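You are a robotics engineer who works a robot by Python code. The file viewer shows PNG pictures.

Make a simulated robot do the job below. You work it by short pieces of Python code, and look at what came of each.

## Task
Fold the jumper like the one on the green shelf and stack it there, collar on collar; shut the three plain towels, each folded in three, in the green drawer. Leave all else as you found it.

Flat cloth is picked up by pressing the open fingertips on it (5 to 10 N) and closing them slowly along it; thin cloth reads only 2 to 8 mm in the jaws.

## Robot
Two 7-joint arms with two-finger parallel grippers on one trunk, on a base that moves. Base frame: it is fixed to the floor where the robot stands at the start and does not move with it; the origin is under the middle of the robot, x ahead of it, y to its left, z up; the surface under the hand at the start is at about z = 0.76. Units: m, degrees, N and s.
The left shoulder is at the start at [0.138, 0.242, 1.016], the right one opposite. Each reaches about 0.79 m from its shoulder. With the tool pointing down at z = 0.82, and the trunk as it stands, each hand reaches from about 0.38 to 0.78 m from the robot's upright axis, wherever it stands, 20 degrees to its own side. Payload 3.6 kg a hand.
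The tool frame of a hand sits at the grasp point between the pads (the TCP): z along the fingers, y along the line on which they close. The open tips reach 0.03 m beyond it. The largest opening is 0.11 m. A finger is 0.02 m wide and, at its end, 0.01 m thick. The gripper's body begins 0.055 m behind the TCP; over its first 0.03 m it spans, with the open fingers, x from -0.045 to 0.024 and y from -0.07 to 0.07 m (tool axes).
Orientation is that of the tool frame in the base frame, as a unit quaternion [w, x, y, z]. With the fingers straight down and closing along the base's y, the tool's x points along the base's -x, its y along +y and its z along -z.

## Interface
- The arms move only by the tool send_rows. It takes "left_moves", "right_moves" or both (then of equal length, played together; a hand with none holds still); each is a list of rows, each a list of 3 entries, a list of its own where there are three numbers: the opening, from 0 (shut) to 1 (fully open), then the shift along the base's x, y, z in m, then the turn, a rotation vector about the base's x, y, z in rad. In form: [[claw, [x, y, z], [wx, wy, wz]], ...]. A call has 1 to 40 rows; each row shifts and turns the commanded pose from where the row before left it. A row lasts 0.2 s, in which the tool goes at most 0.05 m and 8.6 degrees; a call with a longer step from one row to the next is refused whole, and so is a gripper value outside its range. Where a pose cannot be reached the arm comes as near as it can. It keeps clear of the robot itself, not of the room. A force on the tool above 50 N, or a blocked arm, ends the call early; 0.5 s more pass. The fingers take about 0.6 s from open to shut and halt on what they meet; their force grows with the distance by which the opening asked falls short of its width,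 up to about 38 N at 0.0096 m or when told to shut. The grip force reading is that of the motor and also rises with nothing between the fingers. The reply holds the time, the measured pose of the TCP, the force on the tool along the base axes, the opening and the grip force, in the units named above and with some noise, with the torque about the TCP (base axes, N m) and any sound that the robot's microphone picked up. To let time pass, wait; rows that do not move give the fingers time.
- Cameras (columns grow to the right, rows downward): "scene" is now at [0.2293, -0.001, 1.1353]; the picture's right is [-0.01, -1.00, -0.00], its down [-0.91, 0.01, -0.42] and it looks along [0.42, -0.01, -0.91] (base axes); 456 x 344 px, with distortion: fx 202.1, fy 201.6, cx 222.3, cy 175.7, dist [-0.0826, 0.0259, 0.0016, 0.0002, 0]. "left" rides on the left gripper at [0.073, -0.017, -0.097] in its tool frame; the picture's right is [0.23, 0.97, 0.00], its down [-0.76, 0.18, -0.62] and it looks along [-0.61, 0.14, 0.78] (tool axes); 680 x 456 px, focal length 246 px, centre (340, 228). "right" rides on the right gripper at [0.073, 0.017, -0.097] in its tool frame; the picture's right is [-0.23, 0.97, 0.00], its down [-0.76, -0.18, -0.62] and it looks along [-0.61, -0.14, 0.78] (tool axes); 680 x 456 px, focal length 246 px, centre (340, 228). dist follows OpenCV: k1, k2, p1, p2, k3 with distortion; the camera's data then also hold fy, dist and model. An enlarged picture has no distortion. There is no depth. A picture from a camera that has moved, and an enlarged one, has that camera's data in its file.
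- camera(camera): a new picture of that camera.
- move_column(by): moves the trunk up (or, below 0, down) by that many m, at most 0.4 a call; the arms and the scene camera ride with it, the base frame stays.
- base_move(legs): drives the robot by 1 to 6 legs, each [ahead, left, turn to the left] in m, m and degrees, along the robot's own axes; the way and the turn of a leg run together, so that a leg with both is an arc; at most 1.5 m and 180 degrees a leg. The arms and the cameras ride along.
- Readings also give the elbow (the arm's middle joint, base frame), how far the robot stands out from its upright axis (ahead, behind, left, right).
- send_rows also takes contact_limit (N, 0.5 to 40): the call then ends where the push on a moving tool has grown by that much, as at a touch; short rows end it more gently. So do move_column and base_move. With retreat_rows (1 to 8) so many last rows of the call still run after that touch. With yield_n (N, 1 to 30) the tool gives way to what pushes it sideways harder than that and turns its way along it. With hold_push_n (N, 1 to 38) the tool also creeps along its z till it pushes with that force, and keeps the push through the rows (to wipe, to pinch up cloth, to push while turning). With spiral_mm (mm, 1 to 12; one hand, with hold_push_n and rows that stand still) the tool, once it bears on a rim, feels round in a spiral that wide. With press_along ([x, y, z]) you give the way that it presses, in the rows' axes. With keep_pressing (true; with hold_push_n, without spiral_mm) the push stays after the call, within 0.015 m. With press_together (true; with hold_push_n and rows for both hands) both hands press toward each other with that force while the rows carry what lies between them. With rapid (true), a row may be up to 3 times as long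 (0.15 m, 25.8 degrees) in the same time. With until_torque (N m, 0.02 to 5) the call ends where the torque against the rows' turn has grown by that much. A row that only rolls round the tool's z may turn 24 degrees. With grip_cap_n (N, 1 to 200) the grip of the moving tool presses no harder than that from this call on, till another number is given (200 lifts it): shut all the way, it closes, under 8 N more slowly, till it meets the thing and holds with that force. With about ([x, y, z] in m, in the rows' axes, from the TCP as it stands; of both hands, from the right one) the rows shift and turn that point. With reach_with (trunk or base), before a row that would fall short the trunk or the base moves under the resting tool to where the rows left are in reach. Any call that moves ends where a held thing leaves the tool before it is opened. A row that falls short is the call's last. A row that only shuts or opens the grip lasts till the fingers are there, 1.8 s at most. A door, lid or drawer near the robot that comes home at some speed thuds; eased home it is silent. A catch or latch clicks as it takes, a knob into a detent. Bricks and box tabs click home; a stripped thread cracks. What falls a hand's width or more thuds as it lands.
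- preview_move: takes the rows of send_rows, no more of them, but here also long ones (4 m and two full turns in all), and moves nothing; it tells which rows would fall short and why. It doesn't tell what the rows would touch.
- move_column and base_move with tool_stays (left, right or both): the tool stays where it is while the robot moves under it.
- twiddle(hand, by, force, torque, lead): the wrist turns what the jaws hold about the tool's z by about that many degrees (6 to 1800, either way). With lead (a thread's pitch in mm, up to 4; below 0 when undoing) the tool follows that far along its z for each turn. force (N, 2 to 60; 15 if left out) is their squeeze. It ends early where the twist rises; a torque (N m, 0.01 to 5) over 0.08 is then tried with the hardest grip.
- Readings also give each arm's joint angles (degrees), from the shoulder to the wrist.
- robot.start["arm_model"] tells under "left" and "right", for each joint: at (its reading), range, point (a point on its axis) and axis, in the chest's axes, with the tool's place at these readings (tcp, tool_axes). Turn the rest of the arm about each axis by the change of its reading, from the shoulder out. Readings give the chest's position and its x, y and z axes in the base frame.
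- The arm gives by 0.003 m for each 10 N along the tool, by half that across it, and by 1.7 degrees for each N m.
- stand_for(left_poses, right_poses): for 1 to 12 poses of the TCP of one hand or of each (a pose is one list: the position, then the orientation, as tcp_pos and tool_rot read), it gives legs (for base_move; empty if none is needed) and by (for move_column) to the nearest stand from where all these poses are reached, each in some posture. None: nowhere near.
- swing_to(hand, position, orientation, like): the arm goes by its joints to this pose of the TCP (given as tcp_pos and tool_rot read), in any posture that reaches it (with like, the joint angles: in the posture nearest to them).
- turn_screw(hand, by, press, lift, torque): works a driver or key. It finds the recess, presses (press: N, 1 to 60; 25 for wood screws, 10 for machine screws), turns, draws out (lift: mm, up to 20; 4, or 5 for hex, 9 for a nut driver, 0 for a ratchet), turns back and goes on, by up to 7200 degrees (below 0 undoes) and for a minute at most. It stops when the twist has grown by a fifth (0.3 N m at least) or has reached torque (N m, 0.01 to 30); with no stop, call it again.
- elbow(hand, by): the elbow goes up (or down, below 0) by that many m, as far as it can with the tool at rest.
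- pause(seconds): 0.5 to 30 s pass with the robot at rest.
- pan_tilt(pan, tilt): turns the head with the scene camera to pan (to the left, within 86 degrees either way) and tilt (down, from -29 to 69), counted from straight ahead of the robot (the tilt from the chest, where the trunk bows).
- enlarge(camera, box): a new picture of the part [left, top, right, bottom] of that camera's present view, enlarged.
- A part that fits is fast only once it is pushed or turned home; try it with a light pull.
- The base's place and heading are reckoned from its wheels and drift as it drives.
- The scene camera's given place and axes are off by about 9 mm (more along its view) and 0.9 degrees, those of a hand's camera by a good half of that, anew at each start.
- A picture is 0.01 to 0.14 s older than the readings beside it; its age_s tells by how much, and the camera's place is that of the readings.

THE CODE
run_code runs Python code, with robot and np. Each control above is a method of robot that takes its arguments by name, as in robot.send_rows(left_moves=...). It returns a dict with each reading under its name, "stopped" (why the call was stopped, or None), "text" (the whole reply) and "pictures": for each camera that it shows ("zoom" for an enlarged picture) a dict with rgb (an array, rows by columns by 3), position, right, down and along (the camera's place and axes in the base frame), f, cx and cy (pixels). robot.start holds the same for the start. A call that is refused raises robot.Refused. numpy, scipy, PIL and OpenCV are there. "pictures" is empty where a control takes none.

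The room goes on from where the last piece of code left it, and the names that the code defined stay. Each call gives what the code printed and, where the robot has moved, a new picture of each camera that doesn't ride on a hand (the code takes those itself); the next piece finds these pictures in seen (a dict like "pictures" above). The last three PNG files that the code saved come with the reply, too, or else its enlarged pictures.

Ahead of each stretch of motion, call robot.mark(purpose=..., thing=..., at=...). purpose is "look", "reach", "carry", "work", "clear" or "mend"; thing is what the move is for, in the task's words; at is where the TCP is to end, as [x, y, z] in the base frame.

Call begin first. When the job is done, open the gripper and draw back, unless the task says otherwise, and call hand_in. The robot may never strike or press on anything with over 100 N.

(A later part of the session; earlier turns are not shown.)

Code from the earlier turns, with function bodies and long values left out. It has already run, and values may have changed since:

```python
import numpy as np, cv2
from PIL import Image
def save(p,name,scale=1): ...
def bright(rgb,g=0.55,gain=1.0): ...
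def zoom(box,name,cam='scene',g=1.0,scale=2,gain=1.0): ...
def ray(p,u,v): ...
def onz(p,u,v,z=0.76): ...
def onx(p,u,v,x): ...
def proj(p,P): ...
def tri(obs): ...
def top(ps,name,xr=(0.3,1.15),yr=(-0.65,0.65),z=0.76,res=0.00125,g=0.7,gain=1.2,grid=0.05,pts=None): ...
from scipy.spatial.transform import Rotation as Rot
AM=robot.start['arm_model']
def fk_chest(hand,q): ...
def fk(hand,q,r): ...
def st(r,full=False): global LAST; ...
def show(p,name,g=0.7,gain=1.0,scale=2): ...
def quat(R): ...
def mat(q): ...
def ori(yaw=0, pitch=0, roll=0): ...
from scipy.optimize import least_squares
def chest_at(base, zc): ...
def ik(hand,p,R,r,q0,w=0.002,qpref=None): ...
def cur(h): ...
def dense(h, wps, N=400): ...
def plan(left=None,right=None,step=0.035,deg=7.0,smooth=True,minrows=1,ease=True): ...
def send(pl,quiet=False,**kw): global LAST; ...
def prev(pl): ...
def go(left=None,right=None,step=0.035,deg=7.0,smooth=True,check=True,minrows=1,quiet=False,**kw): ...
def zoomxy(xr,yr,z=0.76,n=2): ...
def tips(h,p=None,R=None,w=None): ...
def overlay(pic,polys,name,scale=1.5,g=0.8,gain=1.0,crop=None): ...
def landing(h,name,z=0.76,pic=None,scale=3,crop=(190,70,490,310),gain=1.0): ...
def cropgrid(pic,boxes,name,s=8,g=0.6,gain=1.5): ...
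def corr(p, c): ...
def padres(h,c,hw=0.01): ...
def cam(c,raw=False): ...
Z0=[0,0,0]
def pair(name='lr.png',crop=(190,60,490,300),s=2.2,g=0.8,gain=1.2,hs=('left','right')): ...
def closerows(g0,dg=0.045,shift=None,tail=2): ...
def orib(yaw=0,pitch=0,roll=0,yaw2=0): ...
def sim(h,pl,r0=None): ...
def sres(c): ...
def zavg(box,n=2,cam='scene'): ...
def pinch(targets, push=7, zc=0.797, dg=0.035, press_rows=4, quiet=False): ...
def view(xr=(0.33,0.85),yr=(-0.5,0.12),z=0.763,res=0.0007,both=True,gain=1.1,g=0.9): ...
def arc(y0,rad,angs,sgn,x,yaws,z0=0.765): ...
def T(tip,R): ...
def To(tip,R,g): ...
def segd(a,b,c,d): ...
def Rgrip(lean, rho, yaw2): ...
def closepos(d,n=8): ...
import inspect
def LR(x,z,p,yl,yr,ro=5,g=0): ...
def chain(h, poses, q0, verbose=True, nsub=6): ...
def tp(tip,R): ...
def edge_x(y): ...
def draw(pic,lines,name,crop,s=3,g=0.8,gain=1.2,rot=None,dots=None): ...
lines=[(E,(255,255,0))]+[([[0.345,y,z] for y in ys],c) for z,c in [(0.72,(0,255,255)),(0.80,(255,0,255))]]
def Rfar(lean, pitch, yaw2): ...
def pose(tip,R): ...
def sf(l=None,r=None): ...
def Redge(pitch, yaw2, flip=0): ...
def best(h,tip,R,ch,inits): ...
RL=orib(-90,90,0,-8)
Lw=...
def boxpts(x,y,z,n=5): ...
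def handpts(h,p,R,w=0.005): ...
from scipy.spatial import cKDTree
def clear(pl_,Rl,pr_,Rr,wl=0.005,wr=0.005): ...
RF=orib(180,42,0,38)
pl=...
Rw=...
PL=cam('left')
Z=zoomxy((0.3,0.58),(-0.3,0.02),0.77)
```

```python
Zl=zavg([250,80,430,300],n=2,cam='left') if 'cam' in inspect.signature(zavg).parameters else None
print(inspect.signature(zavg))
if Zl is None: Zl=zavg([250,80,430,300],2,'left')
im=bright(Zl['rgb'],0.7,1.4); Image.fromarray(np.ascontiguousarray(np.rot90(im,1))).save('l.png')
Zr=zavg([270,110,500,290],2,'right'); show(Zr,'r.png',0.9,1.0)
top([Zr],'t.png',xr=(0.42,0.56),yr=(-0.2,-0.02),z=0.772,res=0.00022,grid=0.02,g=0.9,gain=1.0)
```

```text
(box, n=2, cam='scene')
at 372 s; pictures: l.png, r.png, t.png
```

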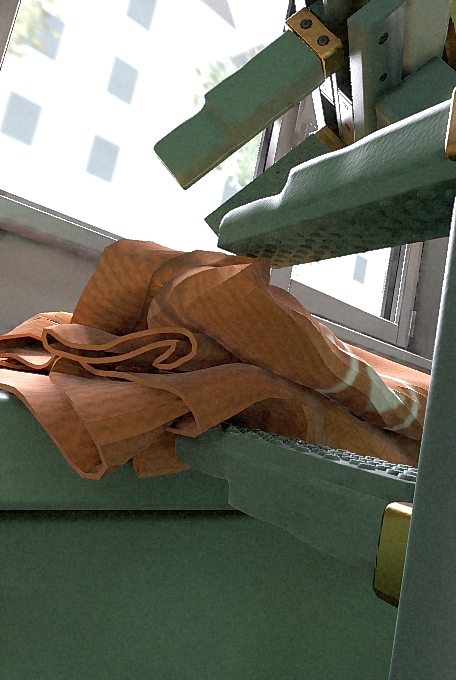

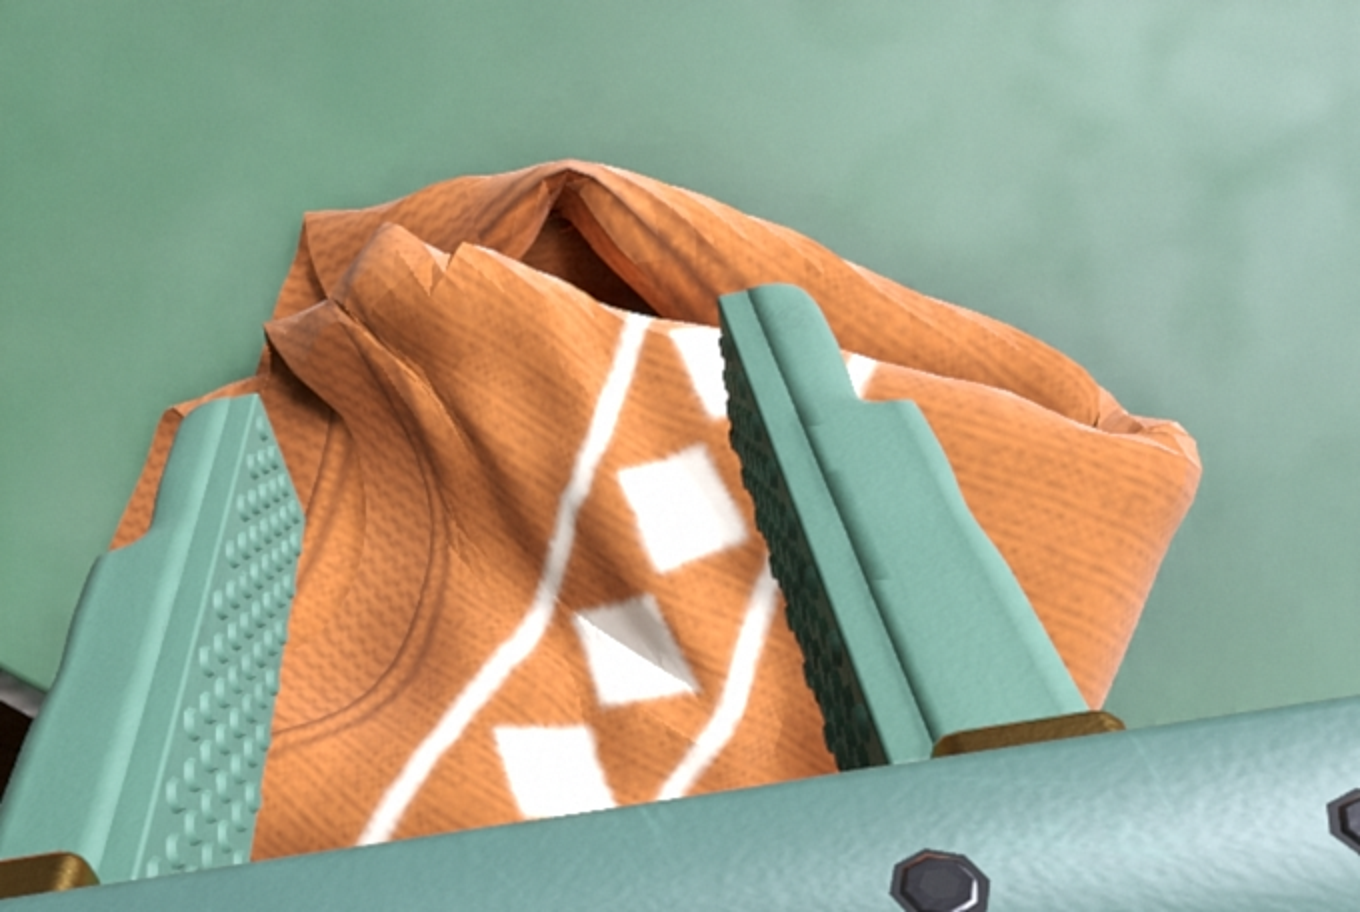

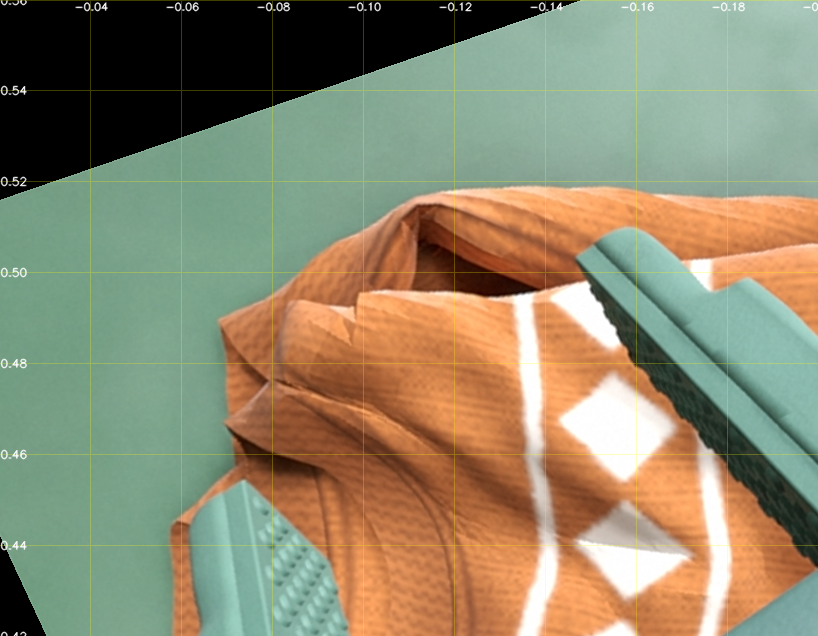

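```python
RF=orib(180,42,-4.5,22)
ca=np.array([-np.sin(np.radians(22)),np.cos(np.radians(22)),0])  # toward the outer finger
ctr=np.array([0.483,-0.0835,0.0])
r=go(left=[To([0.3655,-0.094,0.7695],RL,0.22),To([0.366,-0.094,0.76],RL,0.0)],
     right=[To([0.475,-0.10,0.825],orib(179,42,-2,28),0.46),To([ctr[0],ctr[1],0.803],RF,0.43)],step=0.012,deg=4,grip_cap_n=200)
r=send({'left_moves':[[0.0,Z0,Z0]]*2})
Zr=zavg([250,130,480,320],2,'right')
t=tips('right'); tl=[a-np.array([0,0,a[:,2].min()-0.76]) for a in t]
overlay(Zr,[(a,(255,255,0)) for a in t]+[(a,(0,255,255)) for a in tl],'r.png',scale=0.9,g=0.9)
print(t)
Zl=zavg([250,80,430,300],2,'left'); Image.fromarray(np.ascontiguousarray(np.rot90(bright(Zl['rgb'],0.7,1.4),1))).save('l.png')
```

```text
8 rows: every row is in reach
stop: None t 374.1 base [-0.2026, -0.146, 0.5] out [0.71, 0.33, 0.36, 0.3] chest [-0.125, -0.1462, 1.122]
  left [0.336, -0.0901, 0.7604] [0.534, 0.534, 0.461, 0.465] F [-0.5, -0.1, 4.3] w 0.0095 g 37.9 q [74.6, 13.2, -129.0, 89.4, 0.5, -110.5, 75.7] el [0.156, 0.1479, 0.9579]
  right [0.4633, -0.0903, 0.8261] [-0.034, 0.914, 0.191, 0.356] F [0.1, 0.3, 0.3] w 0.0482 g 0.0 q [99.0, -0.7, -116.5, 65.3, 66.0, -51.3, -96.2] el [0.2069, -0.3539, 1.087]
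  extra {"left joints allow a turn about the tool's z of": [260.0, -150.0], "right joints allow a turn about the tool's z of": [320.0, -80.0]}
stop: None t 374.6 base [-0.2026, -0.146, 0.5] out [0.71, 0.33, 0.36, 0.3] chest [-0.125, -0.1461, 1.1219]
  left [0.3359, -0.0901, 0.7605] [0.534, 0.534, 0.461, 0.465] F [-0.7, -0.3, 4.2] w 0.0095 g 37.9 q [74.6, 13.1, -129.0, 89.4, 0.5, -110.5, 75.7] el [0.156, 0.1479, 0.9579]
  right [0.4637, -0.09, 0.8253] [-0.034, 0.914, 0.191, 0.356] F [0.1, 0.3, 0.2] w 0.0482 g 0.2 q [98.9, -0.8, -116.5, 65.2, 66.0, -51.1, -96.3] el [0.2069, -0.3539, 1.087]
  extra {'left_mean force': [-0.52, -0.18, 4.29], 'right_mean force': [0.18, 0.35, 0.23], "left joints allow a turn about the tool's z of": [260.0, -150.0]}
[array([[ 0.467, -0.065,  0.795],
       [ 0.481, -0.059,  0.808],
       [ 0.477, -0.049,  0.807],
       [ 0.463, -0.056,  0.794]]), array([[ 0.485, -0.11 ,  0.798],
       [ 0.499, -0.103,  0.811],
       [ 0.502, -0.112,  0.812],
       [ 0.489, -0.119,  0.799]])]
at 375 s; pictures: scene, r.png, l.png
```

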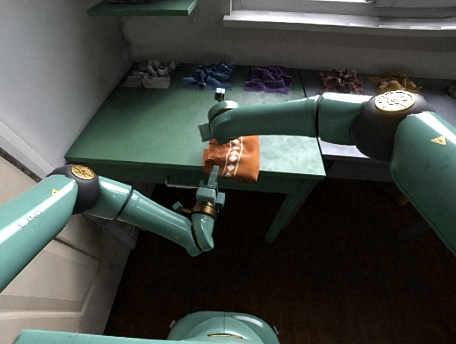

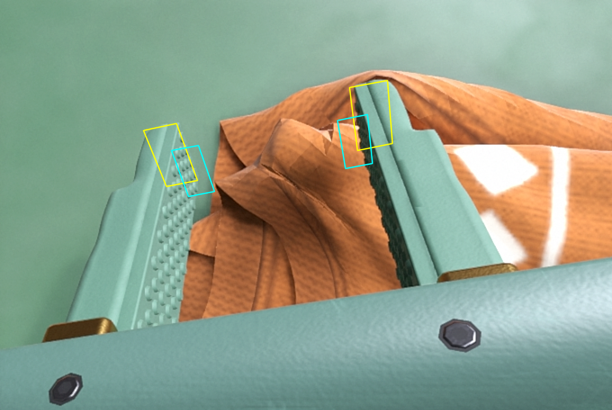

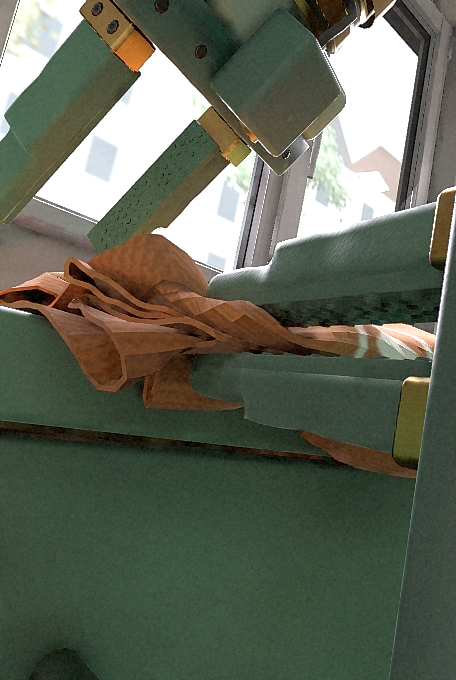

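```python
r=go(left=[To([0.366,-0.094,0.762],RL,0.0)],right=[To([0.476,-0.0845,0.7765],RF,0.43)],step=0.01,deg=4,quiet=True)
r=send({'right_moves':[[0.43,Z0,Z0]]*4},hold_push_n=7,press_along=[0,0,-1])
print(tips('right'))
Zr=zavg([250,130,480,320],1,'right'); show(Zr,'r.png',0.9,1.0)
Zl=zavg([250,30,430,270],1,'left'); Image.fromarray(np.ascontiguousarray(np.rot90(bright(Zl['rgb'],0.7,1.4),1))).save('l.png')
```

```text
4 rows: every row is in reach
stop: None t 377.0 base [-0.2026, -0.146, 0.5] out [0.7, 0.33, 0.36, 0.3] chest [-0.1253, -0.1461, 1.122]
  left [0.336, -0.0891, 0.7612] [0.534, 0.535, 0.462, 0.464] F [-0.2, -0.6, 3.2] w 0.0095 g 37.4 q [74.8, 13.4, -129.0, 89.7, 0.6, -110.4, 75.7] el [0.1568, 0.1491, 0.9587]
  right [0.4569, -0.0906, 0.791] [-0.032, 0.912, 0.191, 0.361] F [0.0, 0.5, 3.9] w 0.0473 g 0.1 q [94.7, -1.6, -117.7, 63.3, 59.8, -49.6, -93.1] el [0.2032, -0.35, 1.0639]
  extra {'left_mean force': [-0.13, -0.64, 3.44], 'right_mean force': [0.31, 0.45, 1.65], "right joints allow a turn about the tool's z of": [320.0, -90.0]}
[array([[ 0.461, -0.066,  0.76 ],
       [ 0.474, -0.06 ,  0.774],
       [ 0.47 , -0.05 ,  0.773],
       [ 0.457, -0.057,  0.759]]), array([[ 0.478, -0.11 ,  0.764],
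       [ 0.492, -0.103,  0.777],
       [ 0.495, -0.113,  0.778],
       [ 0.482, -0.119,  0.765]])]
at 377 s; pictures: scene, r.png, l.png
```

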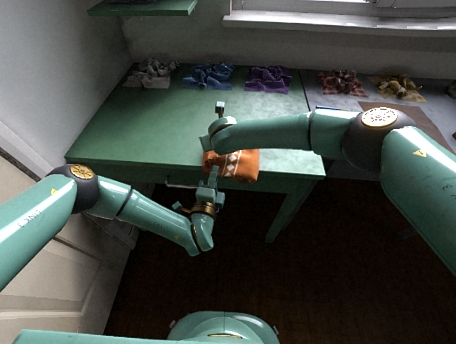

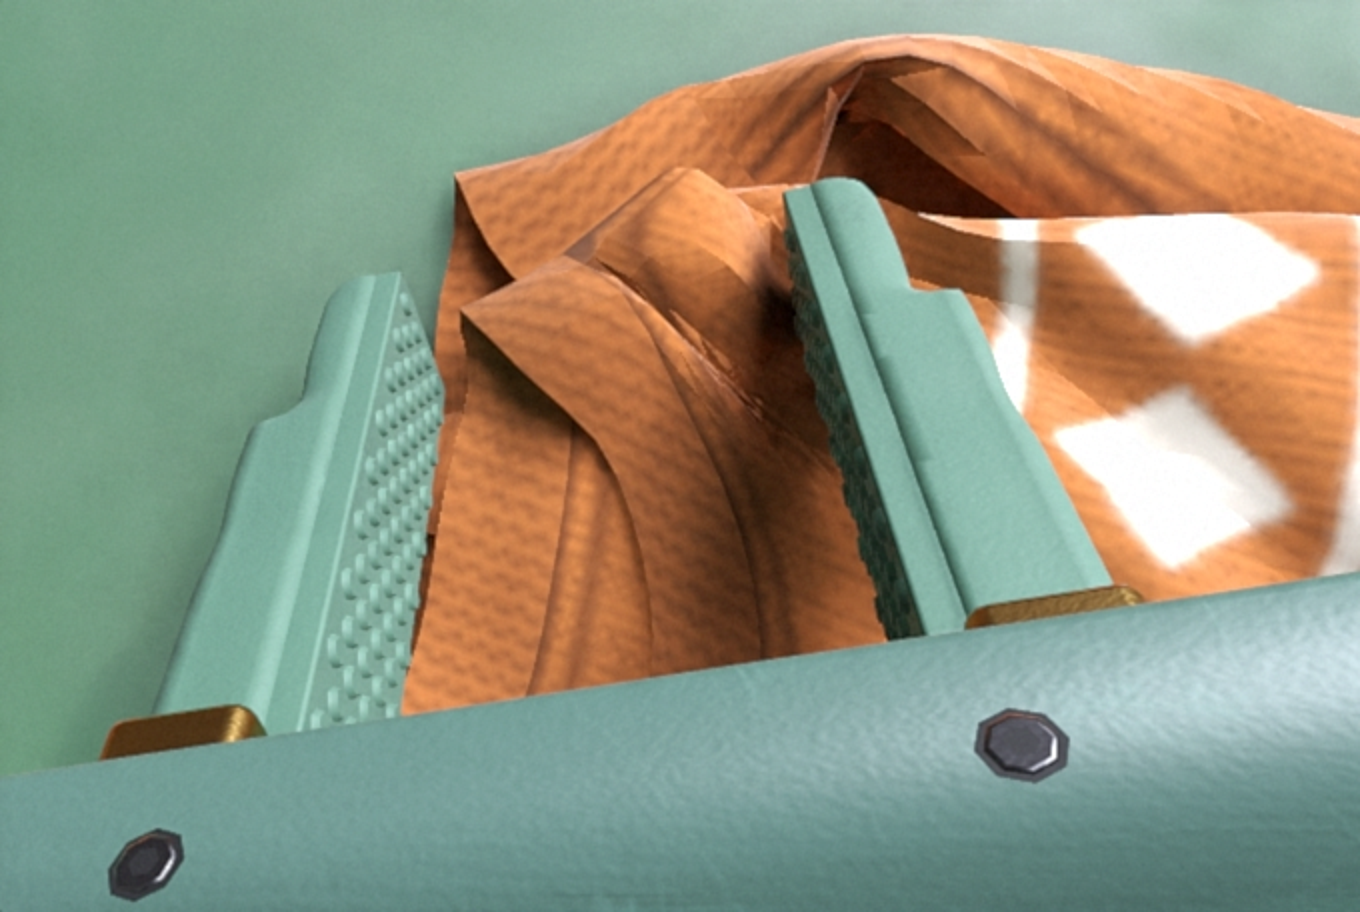

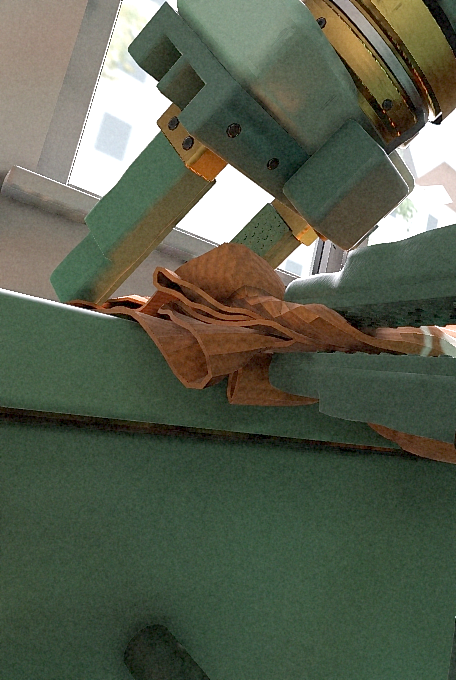

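```python
sh=-0.0195*ca
gs=list(np.linspace(0.43,0.11,10)[1:])+[0.0]; gp=0.43; rows=[]
for g in gs:
    f=(gp-g)/0.43 if g>0 else 0.06
    rows.append([float(g),[float(v) for v in sh*f],[float(v) for v in np.radians(-0.35)*np.array([ca[1],-ca[0],0])]]); gp=g
rows=[[0.43,Z0,Z0]]+rows+[[0.0,Z0,Z0]]
r=send({'right_moves':rows},hold_push_n=7,press_along=[0,0,-1],grip_cap_n=200)
print(tips('right'))
Zr=zavg([250,130,480,320],1,'right'); show(Zr,'r.png',0.9,1.0)
Zl=zavg([250,30,430,270],1,'left'); Image.fromarray(np.ascontiguousarray(np.rot90(bright(Zl['rgb'],0.7,1.4),1))).save('l.png')
```

```text
stop: None t 379.7 base [-0.2026, -0.146, 0.5] out [0.7, 0.33, 0.36, 0.3] chest [-0.1254, -0.1462, 1.1219]
  left [0.3359, -0.0892, 0.7612] [0.534, 0.534, 0.462, 0.464] F [0.3, -0.4, 3.1] w 0.0095 g 37.1 q [74.8, 13.4, -129.0, 89.7, 0.6, -110.4, 75.7] el [0.1568, 0.1491, 0.9587]
  right [0.4621, -0.1046, 0.7916] [-0.005, 0.908, 0.202, 0.367] F [-0.4, 1.3, 6.8] w 0.0064 g 13.9 q [95.2, -0.9, -118.7, 63.9, 59.2, -51.5, -93.5] el [0.2041, -0.354, 1.0662]
  extra {"right joints allow a turn about the tool's z of": [320.0, -90.0]}
[array([[ 0.474, -0.101,  0.763],
       [ 0.487, -0.093,  0.776],
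       [ 0.484, -0.084,  0.775],
       [ 0.471, -0.091,  0.761]]), array([[ 0.477, -0.106,  0.763],
       [ 0.49 , -0.099,  0.777],
       [ 0.493, -0.108,  0.778],
       [ 0.48 , -0.116,  0.765]])]
at 380 s; pictures: scene, r.png, l.png
```

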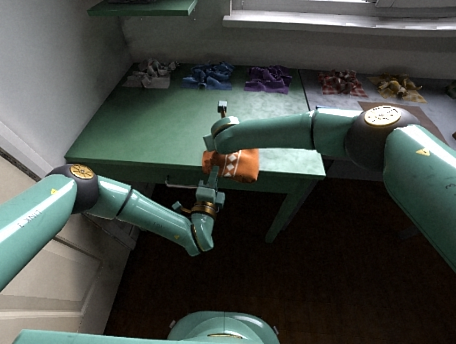

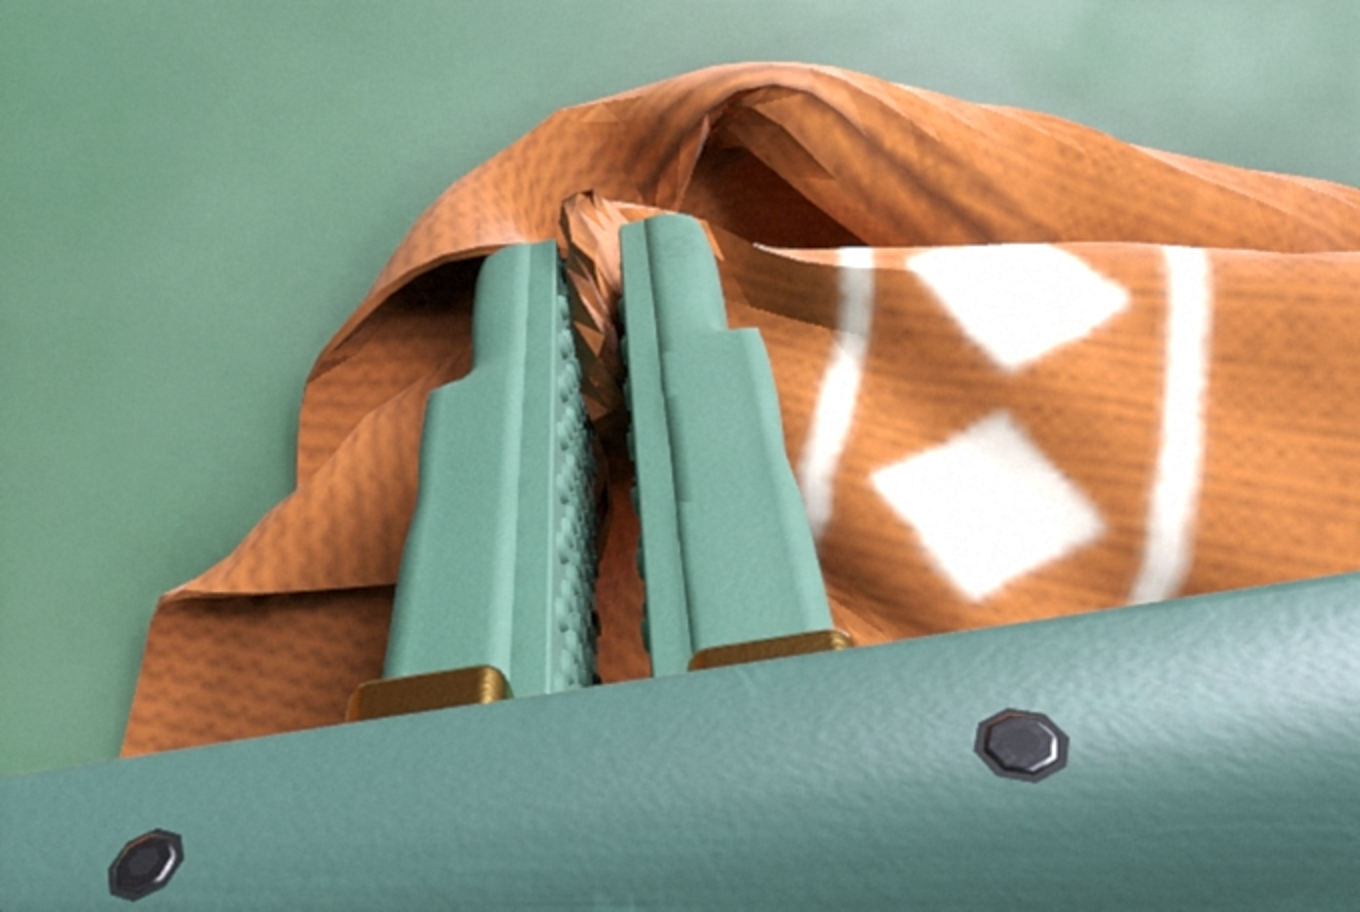

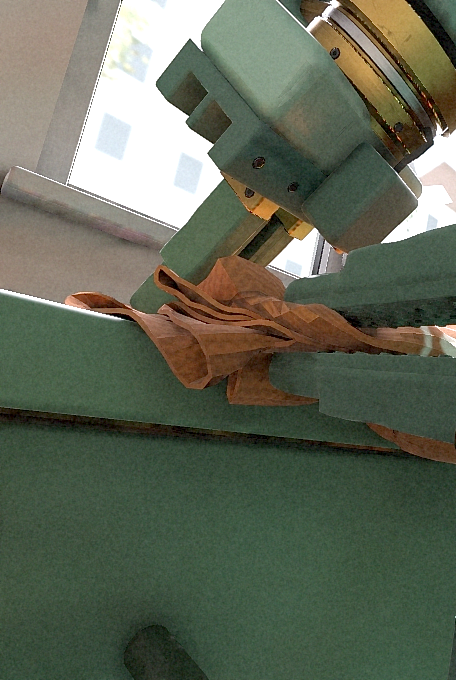

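```python
p,Rc,_=cur('right')
r=go(right=[(p+np.array([0,0,0.027]),Rc,0.0)],step=0.009,check=False)
Zr=zavg([250,130,480,320],1,'right'); show(Zr,'r.png',0.9,1.0)
Zl=zavg([250,10,430,250],1,'left'); Image.fromarray(np.ascontiguousarray(np.rot90(bright(Zl['rgb'],0.7,1.4),1))).save('l.png')
Z=zoomxy((0.3,0.58),(-0.3,0.02),0.77); show(Z,'z1.png',0.9,1.1)
```

```text
stop: None t 381.1 base [-0.2026, -0.146, 0.5] out [0.7, 0.33, 0.36, 0.31] chest [-0.1249, -0.1461, 1.1219]
  left [0.3365, -0.0891, 0.7613] [0.534, 0.535, 0.462, 0.464] F [0.6, -0.4, 3.5] w 0.0095 g 37.7 q [74.9, 13.4, -129.0, 89.7, 0.6, -110.4, 75.7] el [0.1568, 0.1491, 0.9587]
  right [0.4617, -0.1049, 0.8163] [-0.004, 0.909, 0.201, 0.365] F [-0.8, 0.6, -0.2] w 0.0048 g 37.9 q [98.2, 0.4, -117.4, 67.4, 62.3, -54.0, -93.9] el [0.207, -0.3609, 1.0828]
  extra {"right joints allow a turn about the tool's z of": [320.0, -90.0]}
at 381 s; pictures: scene, r.png, l.png, z1.png
```

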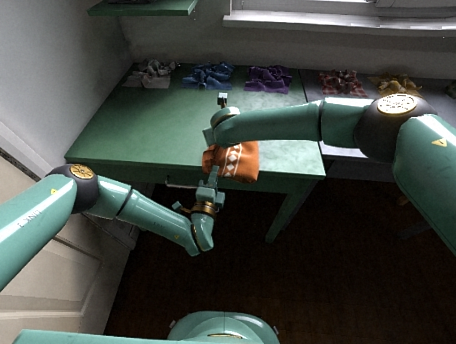

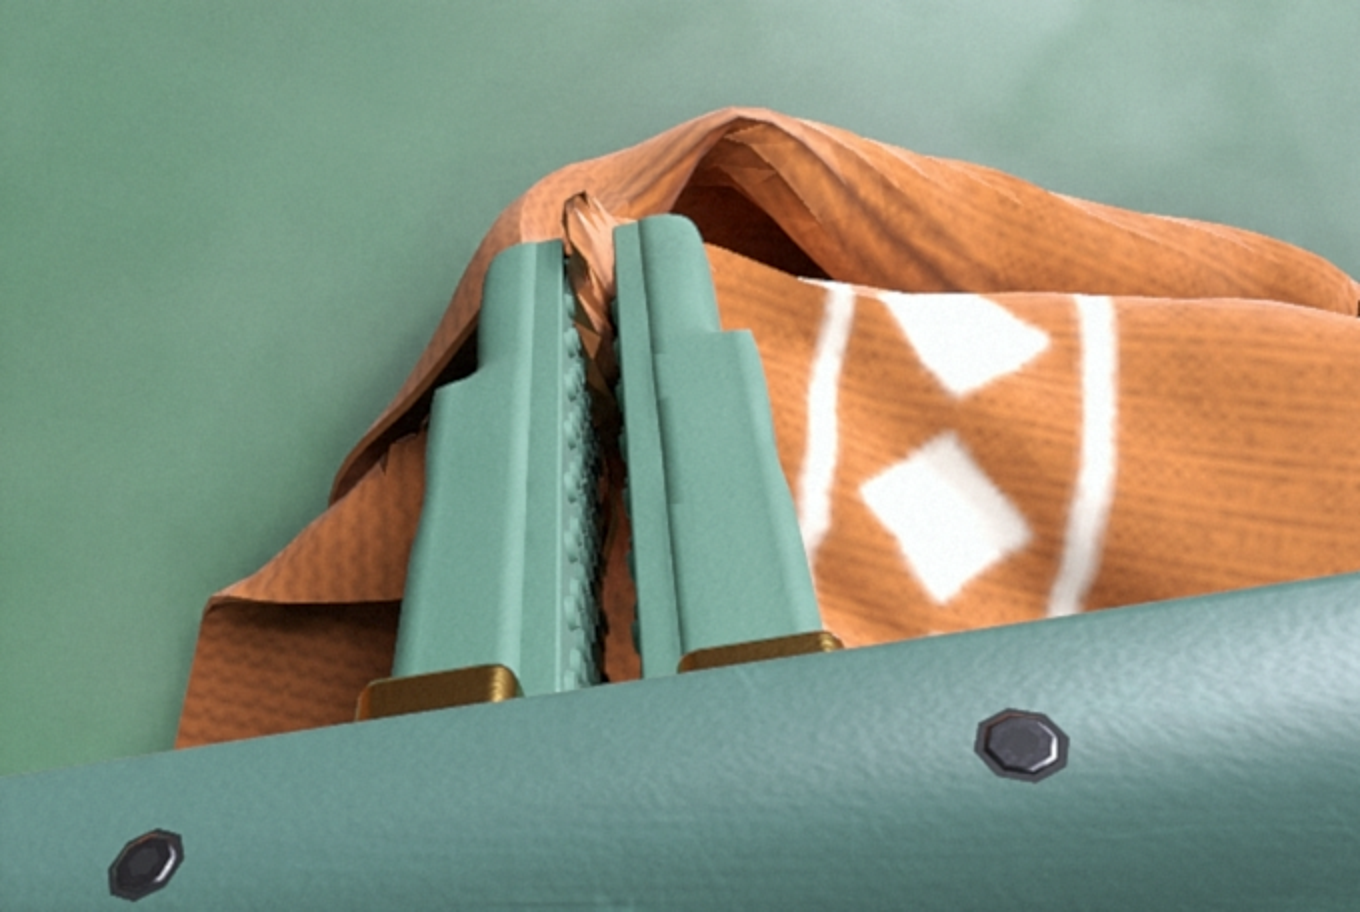

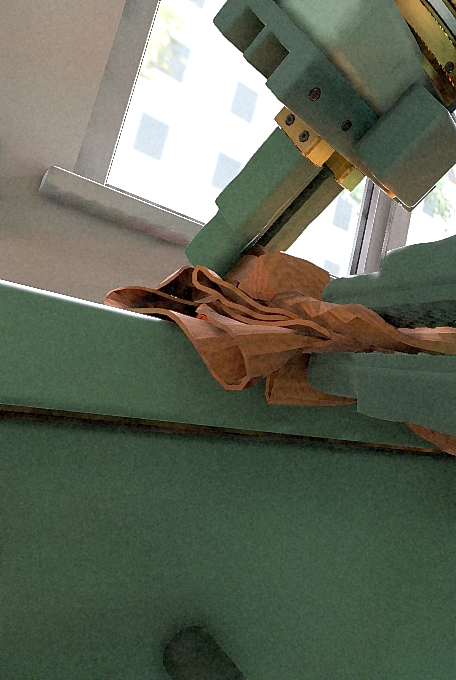

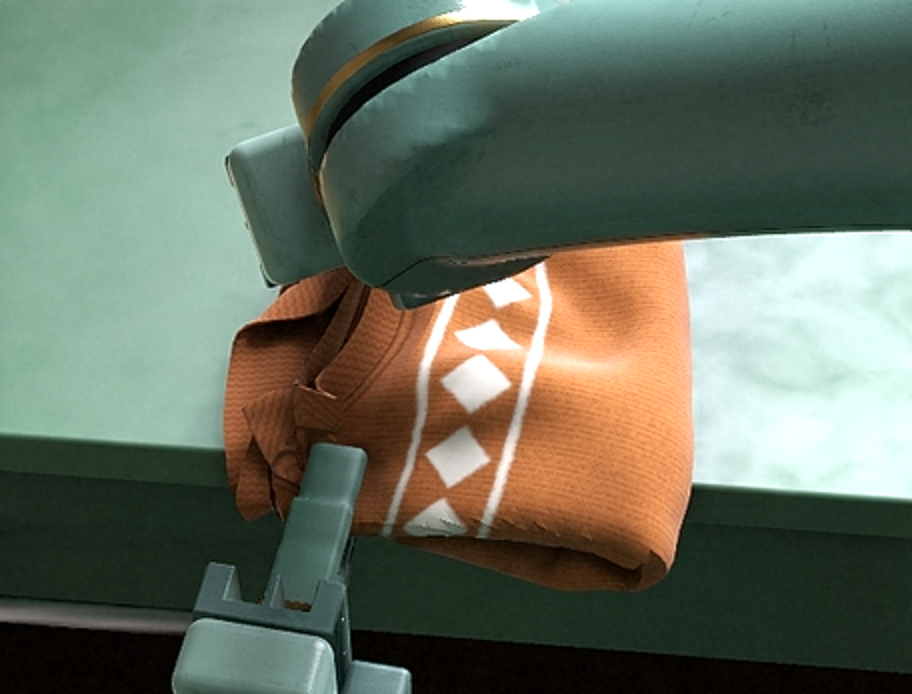

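```python
robot.mark(purpose='carry',thing='folded jumper',at=[0.34,-0.10,0.82])
pr_,Rr_,_=cur('right'); pl_,Rl_,_=cur('left')
r=go(left=[(pl_+np.array([0,-0.012,0.05]),Rl_,0.0)],right=[(pr_+np.array([0,-0.012,0.032]),Rr_,0.0)],step=0.012,check=False)
Zr=zavg([250,130,480,320],1,'right'); show(Zr,'r.png',0.9,1.0)
Zl=zavg([200,10,430,300],1,'left'); Image.fromarray(np.ascontiguousarray(np.rot90(bright(Zl['rgb'],0.7,1.4),1))).save('l.png')
Z=zoomxy((0.3,0.6),(-0.3,0.02),0.78); show(Z,'z1.png',0.9,1.1)
```

```text
stop: None t 382.6 base [-0.2026, -0.146, 0.5] out [0.7, 0.33, 0.37, 0.31] chest [-0.1246, -0.1461, 1.1216]
  left [0.3367, -0.1013, 0.811] [0.534, 0.534, 0.465, 0.462] F [0.2, 0.1, 1.2] w 0.0095 g 38.3 q [79.7, 15.1, -125.5, 99.2, 5.0, -112.9, 70.7] el [0.1691, 0.1568, 0.9839]
  right [0.4616, -0.1166, 0.848] [-0.004, 0.909, 0.201, 0.365] F [0.0, 0.3, 0.1] w 0.0048 g 37.7 q [102.3, 3.9, -116.1, 73.1, 65.2, -56.5, -94.2] el [0.2099, -0.3789, 1.105]
  extra {"left joints allow a turn about the tool's z of": [270.0, -180.0], "right joints allow a turn about the tool's z of": [320.0, -90.0]}
at 383 s; pictures: scene, r.png, l.png, z1.png
```

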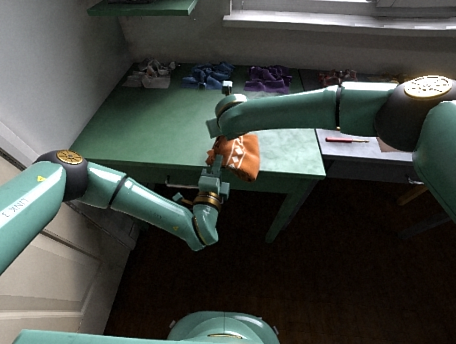

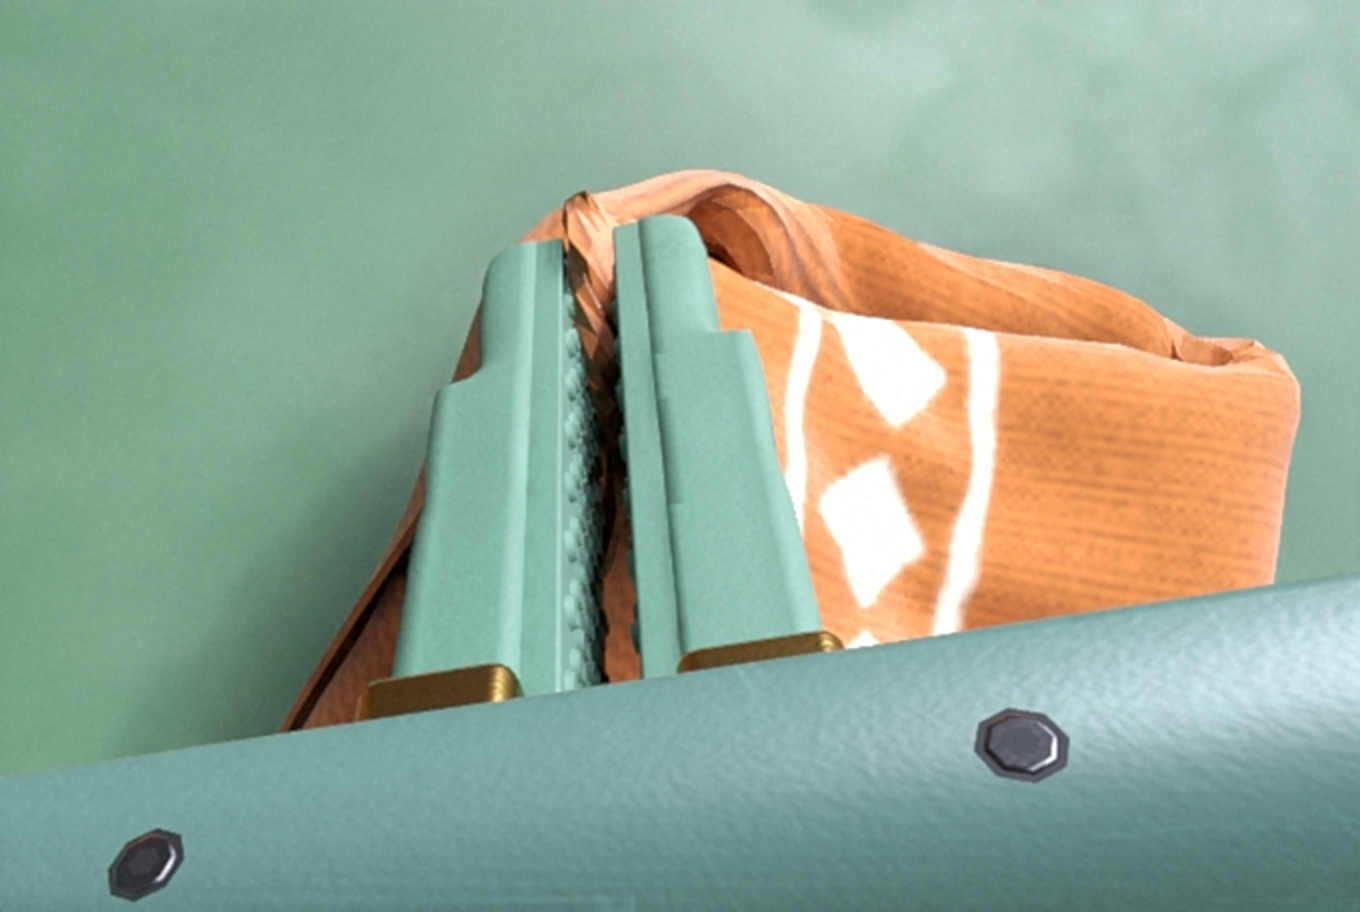

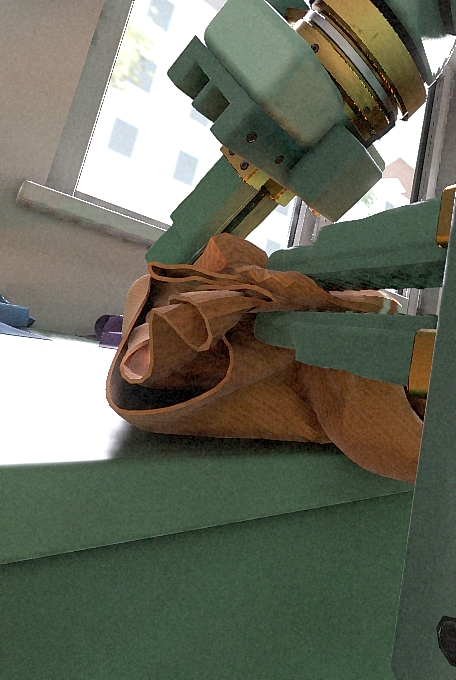

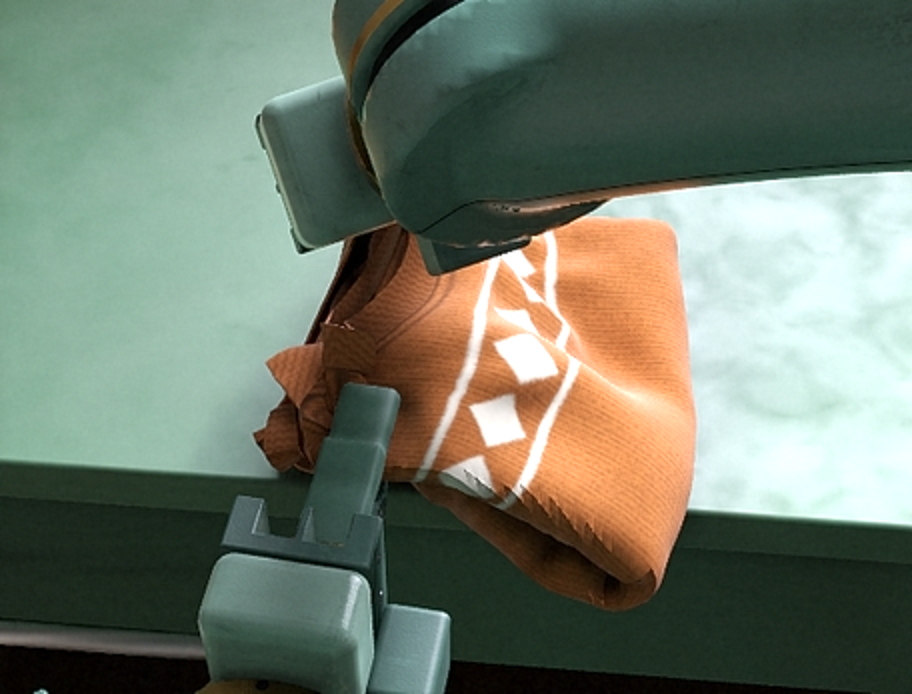

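```python
def Rz(a): return Rot.from_euler('z',a,degrees=True).as_matrix()
def loc2w(p,R,b):
    return Rz(b[2])@np.array(p)+np.array([b[0],b[1],0]), Rz(b[2])@R
def w2loc(p,R,b):
    return Rz(-b[2])@(np.array(p)-np.array([b[0],b[1],0])), Rz(-b[2])@R
Bn=LAST['robot x, y, heading']
pl_,Rl_,_=cur('left'); pr_,Rr_,_=cur('right')
print('tips',pl_+0.03*Rl_[:,2],pr_+0.03*Rr_[:,2])
def shelfposes(nd=20,ti=-10,pit=44,y2=32):
    A=orib(-90,90-nd,0,ti); B=orib(180,pit,-3,y2)
    L=[([0.884,0.155,1.27],A),([0.884,0.155,1.22],A),([0.884,0.235,1.175],A),([0.884,0.271,1.10],A)]
    Rr=[([0.995,0.15,1.27],B),([0.995,0.15,1.22],B),([0.995,0.228,1.175],B),([0.995,0.26,1.103],B)]
    return L,Rr
for S,zc in [((0.185,0.085,25),1.2),((0.185,0.07,22),1.2),((0.185,0.07,25),1.2),((0.175,0.08,25),1.17)]:
    L,Rr=shelfposes(); print('--- stand',S,zc)
    for h,W,p0,R0 in [('left',L,pl_,Rl_),('right',Rr,pr_,Rr_)]:
        pa,Ra=w2loc(tp(*W[0]),W[0][1],S); pa0,Ra0=loc2w(pa,Ra,Bn)
        poses=[(p0,R0,Bn,1.122),(p0+np.array([0,-0.06,0.12]),R0,Bn,1.122),(pa0-np.array([0,0,zc-1.122]),Ra0,Bn,1.122),(pa0,Ra0,Bn,zc)]
        o=chain(h,poses,LAST[h+'_joint angles'],verbose=False)
        o2=chain(h,[(tp(*w),w[1],S,zc) for w in W],o[-1][0],verbose=True)
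```

```text
tips [ 0.366 -0.106  0.811] [ 0.481 -0.112  0.826]
--- stand (0.185, 0.085, 25) 1.2
left 0 q [118. -15. -89.  50.  73. -49. -27.] err 0.000 0.0 el [0.449 0.357 1.294] wr [0.68  0.191 1.345]
left 1 q [114. -13. -93.  56.  64. -47. -18.] err 0.000 0.0 el [0.454 0.37  1.273] wr [0.68  0.191 1.295]
left 2 q [109.  -0. -95.  66.  57. -41. -18.] err 0.000 0.0 el [0.444 0.438 1.249] wr [0.68  0.271 1.25 ]
left 3 q [100.   4. -96.  68.  43. -37. -14.] err 0.000 0.0 el [0.438 0.464 1.2  ] wr [0.68  0.307 1.175]
right 0 q [ 125.   24.  -99.   41.  117.  -79. -149.] err 0.000 0.0 el [ 0.642 -0.082  1.325] wr [0.861 0.076 1.428]
right 1 q [ 123.   30. -101.   52.  111.  -72. -144.] err 0.000 0.0 el [ 0.65  -0.109  1.306] wr [0.861 0.076 1.378]
right 2 q [ 117.   18. -102.   41.  109.  -67. -143.] err 0.000 0.0 el [ 0.651 -0.039  1.284] wr [0.861 0.154 1.333]
right 3 q [ 110.   14. -105.   39.  103.  -58. -141.] err 0.000 0.0 el [ 0.653 -0.015  1.249] wr [0.861 0.186 1.261]
--- stand (0.185, 0.07, 22) 1.2
left 0 q [119.  -7. -92.  58.  72. -50. -22.] err 0.000 0.0 el [0.456 0.369 1.303] wr [0.68  0.191 1.345]
left 1 q [115.  -5. -95.  64.  63. -48. -14.] err 0.000 0.0 el [0.462 0.38  1.28 ] wr [0.68  0.191 1.295]
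left 2 q [110.   6. -97.  72.  55. -42. -15.] err 0.000 0.0 el [0.448 0.444 1.255] wr [0.68  0.271 1.25 ]
left 3 q [101.  11. -98.  73.  42. -37. -11.] err 0.000 0.0 el [0.442 0.469 1.205] wr [0.68  0.307 1.175]
right 0 q [ 123.   12.  -95.   24.  118.  -80. -156.] err 0.000 0.0 el [ 0.625 -0.052  1.32 ] wr [0.861 0.076 1.428]
right 1 q [ 120.   20.  -98.   42.  112.  -72. -148.] err 0.000 0.0 el [ 0.64  -0.095  1.302] wr [0.861 0.076 1.378]
right 2 q [ 113.    3.  -98.   19.  112.  -68. -154.] err 0.000 0.0 el [0.623 0.001 1.271] wr [0.861 0.154 1.333]
right 3 q [ 106.   -4.  -99.   11.  110.  -60. -158.] err 0.001 0.3 el [0.613 0.036 1.23 ] wr [0.859 0.185 1.26 ]
--- stand (0.185, 0.07, 25) 1.2
left 0 q [119. -12. -91.  52.  74. -48. -27.] err 0.000 0.0 el [0.447 0.355 1.297] wr [0.68  0.191 1.345]
left 1 q [114. -10. -94.  58.  64. -46. -19.] err 0.000 0.0 el [0.452 0.367 1.275] wr [0.68  0.191 1.295]
left 2 q [110.   1. -96.  67.  57. -40. -19.] err 0.000 0.0 el [0.44  0.432 1.251] wr [0.68  0.271 1.25 ]
left 3 q [101.   6. -97.  68.  44. -35. -16.] err 0.000 0.0 el [0.434 0.457 1.202] wr [0.68  0.307 1.175]
right 0 q [ 125.   21.  -98.   37.  117.  -79. -149.] err 0.000 0.0 el [ 0.64  -0.08   1.324] wr [0.861 0.076 1.428]
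right 1 q [ 122.   27. -101.   49.  111.  -72. -144.] err 0.000 0.0 el [ 0.65  -0.108  1.305] wr [0.861 0.076 1.378]
right 2 q [ 116.   14. -101.   36.  109.  -67. -145.] err 0.000 0.0 el [ 0.646 -0.033  1.281] wr [0.861 0.154 1.333]
right 3 q [ 109.    9. -104.   33.  105.  -59. -144.] err 0.000 0.0 el [ 0.646 -0.007  1.244] wr [0.861 0.186 1.261]
--- stand (0.175, 0.08, 25) 1.17
left 0 q [121. -17. -84.  44.  77. -51. -35.] err 0.000 0.0 el [0.444 0.341 1.27 ] wr [0.68  0.191 1.345]
left 1 q [116. -14. -89.  52.  69. -49. -25.] err 0.000 0.0 el [0.45 0.36 1.25] wr [0.68  0.191 1.295]
left 2 q [111.  -1. -91.  63.  62. -44. -25.] err 0.000 0.0 el [0.441 0.432 1.226] wr [0.68  0.271 1.25 ]
left 3 q [103.   4. -93.  67.  50. -38. -21.] err 0.000 0.0 el [0.435 0.461 1.18 ] wr [0.68  0.307 1.175]
right 0 q [ 127.   17.  -95.   24.  119.  -84. -156.] err 0.000 0.0 el [ 0.628 -0.043  1.304] wr [0.861 0.076 1.428]
right 1 q [ 125.   26.  -99.   44.  114.  -76. -148.] err 0.000 0.0 el [ 0.643 -0.09   1.285] wr [0.861 0.076 1.378]
right 2 q [ 119.   13.  -99.   32.  112.  -71. -148.] err 0.000 0.0 el [ 0.639 -0.018  1.262] wr [0.861 0.154 1.333]
right 3 q [ 113.   11. -102.   33.  107.  -62. -146.] err 0.000 0.0 el [ 0.643 -0.001  1.228] wr [0.861 0.186 1.261]
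at 383 s; pictures: none, as the robot has not moved
```

```python
def ik_el(hand,p,R,r,q0,ez=None,ey=None):
    lim=np.array(AM[hand]['range'],float)
    def f(q):
        P,Rr,pts=fk(hand,q,r)
        e=(pts[3][2]-ez) if ez is not None else (pts[3][1]-ey)
        return np.r_[(P-p)*30,Rot.from_matrix(Rr@R.T).as_rotvec()*6,e*1.0,1e-4*np.radians(q-np.array(q0))]
    s=least_squares(f,np.clip(q0,lim[:,0]+1,lim[:,1]-1),bounds=(lim[:,0],lim[:,1]),x_scale=50)
    P,Rr,pts=fk(hand,s.x,r)
    return s.x,np.linalg.norm(P-p),pts
for S,zc in [((0.185,0.075,25),1.2),((0.185,0.06,25),1.2)]:
    ch=chest_at(S,zc); L,Rr=shelfposes(); print(S)
    for w in L[1:]:
        q=np.array([110,0,-95,60,57,-41,-18.])
        for ez in (1.2,1.15,1.1,1.06,1.0):
            q,e,pts=ik_el('left',tp(*w),w[1],ch,q,ez=ez); print('  ',w[0],ez,q.round(0),round(e,4),pts[3])
```

```text
(0.185, 0.075, 25)
   [0.884, 0.155, 1.22] 1.2 [ 97. -14. -64.  57.  49. -61. -33.] 0.0 [0.464 0.358 1.2  ]
   [0.884, 0.155, 1.22] 1.15 [ 86. -23. -41.  57.  35. -69. -47.] 0.0 [0.462 0.317 1.153]
   [0.884, 0.155, 1.22] 1.1 [ 85. -23. -41.  57.  35. -69. -47.] 0.0001 [0.462 0.317 1.153]
   [0.884, 0.155, 1.22] 1.06 [ 85. -23. -41.  58.  34. -69. -47.] 0.0002 [0.462 0.317 1.153]
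   [0.884, 0.155, 1.22] 1.0 [ 85. -23. -41.  58.  34. -69. -47.] 0.0003 [0.462 0.317 1.152]
   [0.884, 0.235, 1.175] 1.2 [ 98.   0. -78.  66.  53. -50. -30.] 0.0 [0.446 0.434 1.2  ]
   [0.884, 0.235, 1.175] 1.15 [ 88.  -4. -60.  66.  47. -59. -41.] 0.0 [0.449 0.413 1.15 ]
   [0.884, 0.235, 1.175] 1.1 [ 75. -15. -35.  66.  36. -68. -58.] 0.0 [0.448 0.357 1.1  ]
   [0.884, 0.235, 1.175] 1.06 [ 71. -23. -22.  66.  28. -70. -68.] 0.0 [0.445 0.318 1.088]
   [0.884, 0.235, 1.175] 1.0 [ 71. -23. -22.  66.  28. -70. -68.] 0.0001 [0.445 0.318 1.088]
   [0.884, 0.271, 1.1] 1.2 [100.   5. -96.  68.  44. -36. -16.] 0.0 [0.436 0.459 1.2  ]
   [0.884, 0.271, 1.1] 1.15 [ 89.   5. -78.  68.  44. -43. -31.] 0.0 [0.433 0.456 1.15 ]
   [0.884, 0.271, 1.1] 1.1 [ 78.   1. -59.  68.  41. -51. -46.] 0.0 [0.43  0.432 1.1  ]
   [0.884, 0.271, 1.1] 1.06 [ 68.  -8. -39.  68.  36. -58. -62.] 0.0 [0.427 0.387 1.06 ]
   [0.884, 0.271, 1.1] 1.0 [ 61. -22. -16.  68.  26. -63. -81.] 0.0 [0.424 0.316 1.042]
(0.185, 0.06, 25)
   [0.884, 0.155, 1.22] 1.2 [ 97. -12. -65.  59.  51. -61. -34.] 0.0 [0.462 0.355 1.2  ]
   [0.884, 0.155, 1.22] 1.15 [ 85. -21. -41.  59.  36. -69. -48.] 0.0 [0.462 0.313 1.15 ]
   [0.884, 0.155, 1.22] 1.1 [ 83. -23. -36.  59.  33. -70. -51.] 0.0001 [0.461 0.303 1.144]
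   [0.884, 0.155, 1.22] 1.06 [ 83. -23. -36.  59.  33. -70. -51.] 0.0001 [0.461 0.303 1.144]
   [0.884, 0.155, 1.22] 1.0 [ 83. -23. -36.  59.  33. -70. -51.] 0.0002 [0.461 0.303 1.143]
   [0.884, 0.235, 1.175] 1.2 [ 98.   2. -78.  67.  54. -49. -31.] 0.0 [0.443 0.428 1.2  ]
   [0.884, 0.235, 1.175] 1.15 [ 88.  -2. -59.  67.  49. -58. -42.] 0.0 [0.446 0.408 1.15 ]
   [0.884, 0.235, 1.175] 1.1 [ 76. -13. -35.  67.  38. -67. -59.] 0.0 [0.447 0.353 1.1  ]
   [0.884, 0.235, 1.175] 1.06 [ 70. -23. -19.  67.  29. -71. -71.] 0.0 [0.445 0.304 1.085]
   [0.884, 0.235, 1.175] 1.0 [ 70. -23. -19.  67.  29. -71. -71.] 0.0001 [0.445 0.304 1.085]
   [0.884, 0.271, 1.1] 1.2 [100.   7. -96.  68.  44. -34. -18.] 0.0 [0.432 0.453 1.2  ]
   [0.884, 0.271, 1.1] 1.15 [ 89.   7. -78.  68.  45. -42. -33.] 0.0 [0.429 0.449 1.15 ]
   [0.884, 0.271, 1.1] 1.1 [ 78.   2. -59.  68.  43. -50. -48.] 0.0 [0.427 0.425 1.1  ]
   [0.884, 0.271, 1.1] 1.06 [ 68.  -6. -39.  68.  37. -57. -64.] 0.0 [0.425 0.38  1.06 ]
   [0.884, 0.271, 1.1] 1.0 [ 61. -21. -15.  68.  28. -63. -83.] 0.0 [0.424 0.309 1.041]
at 383 s; pictures: none, as the robot has not moved
```

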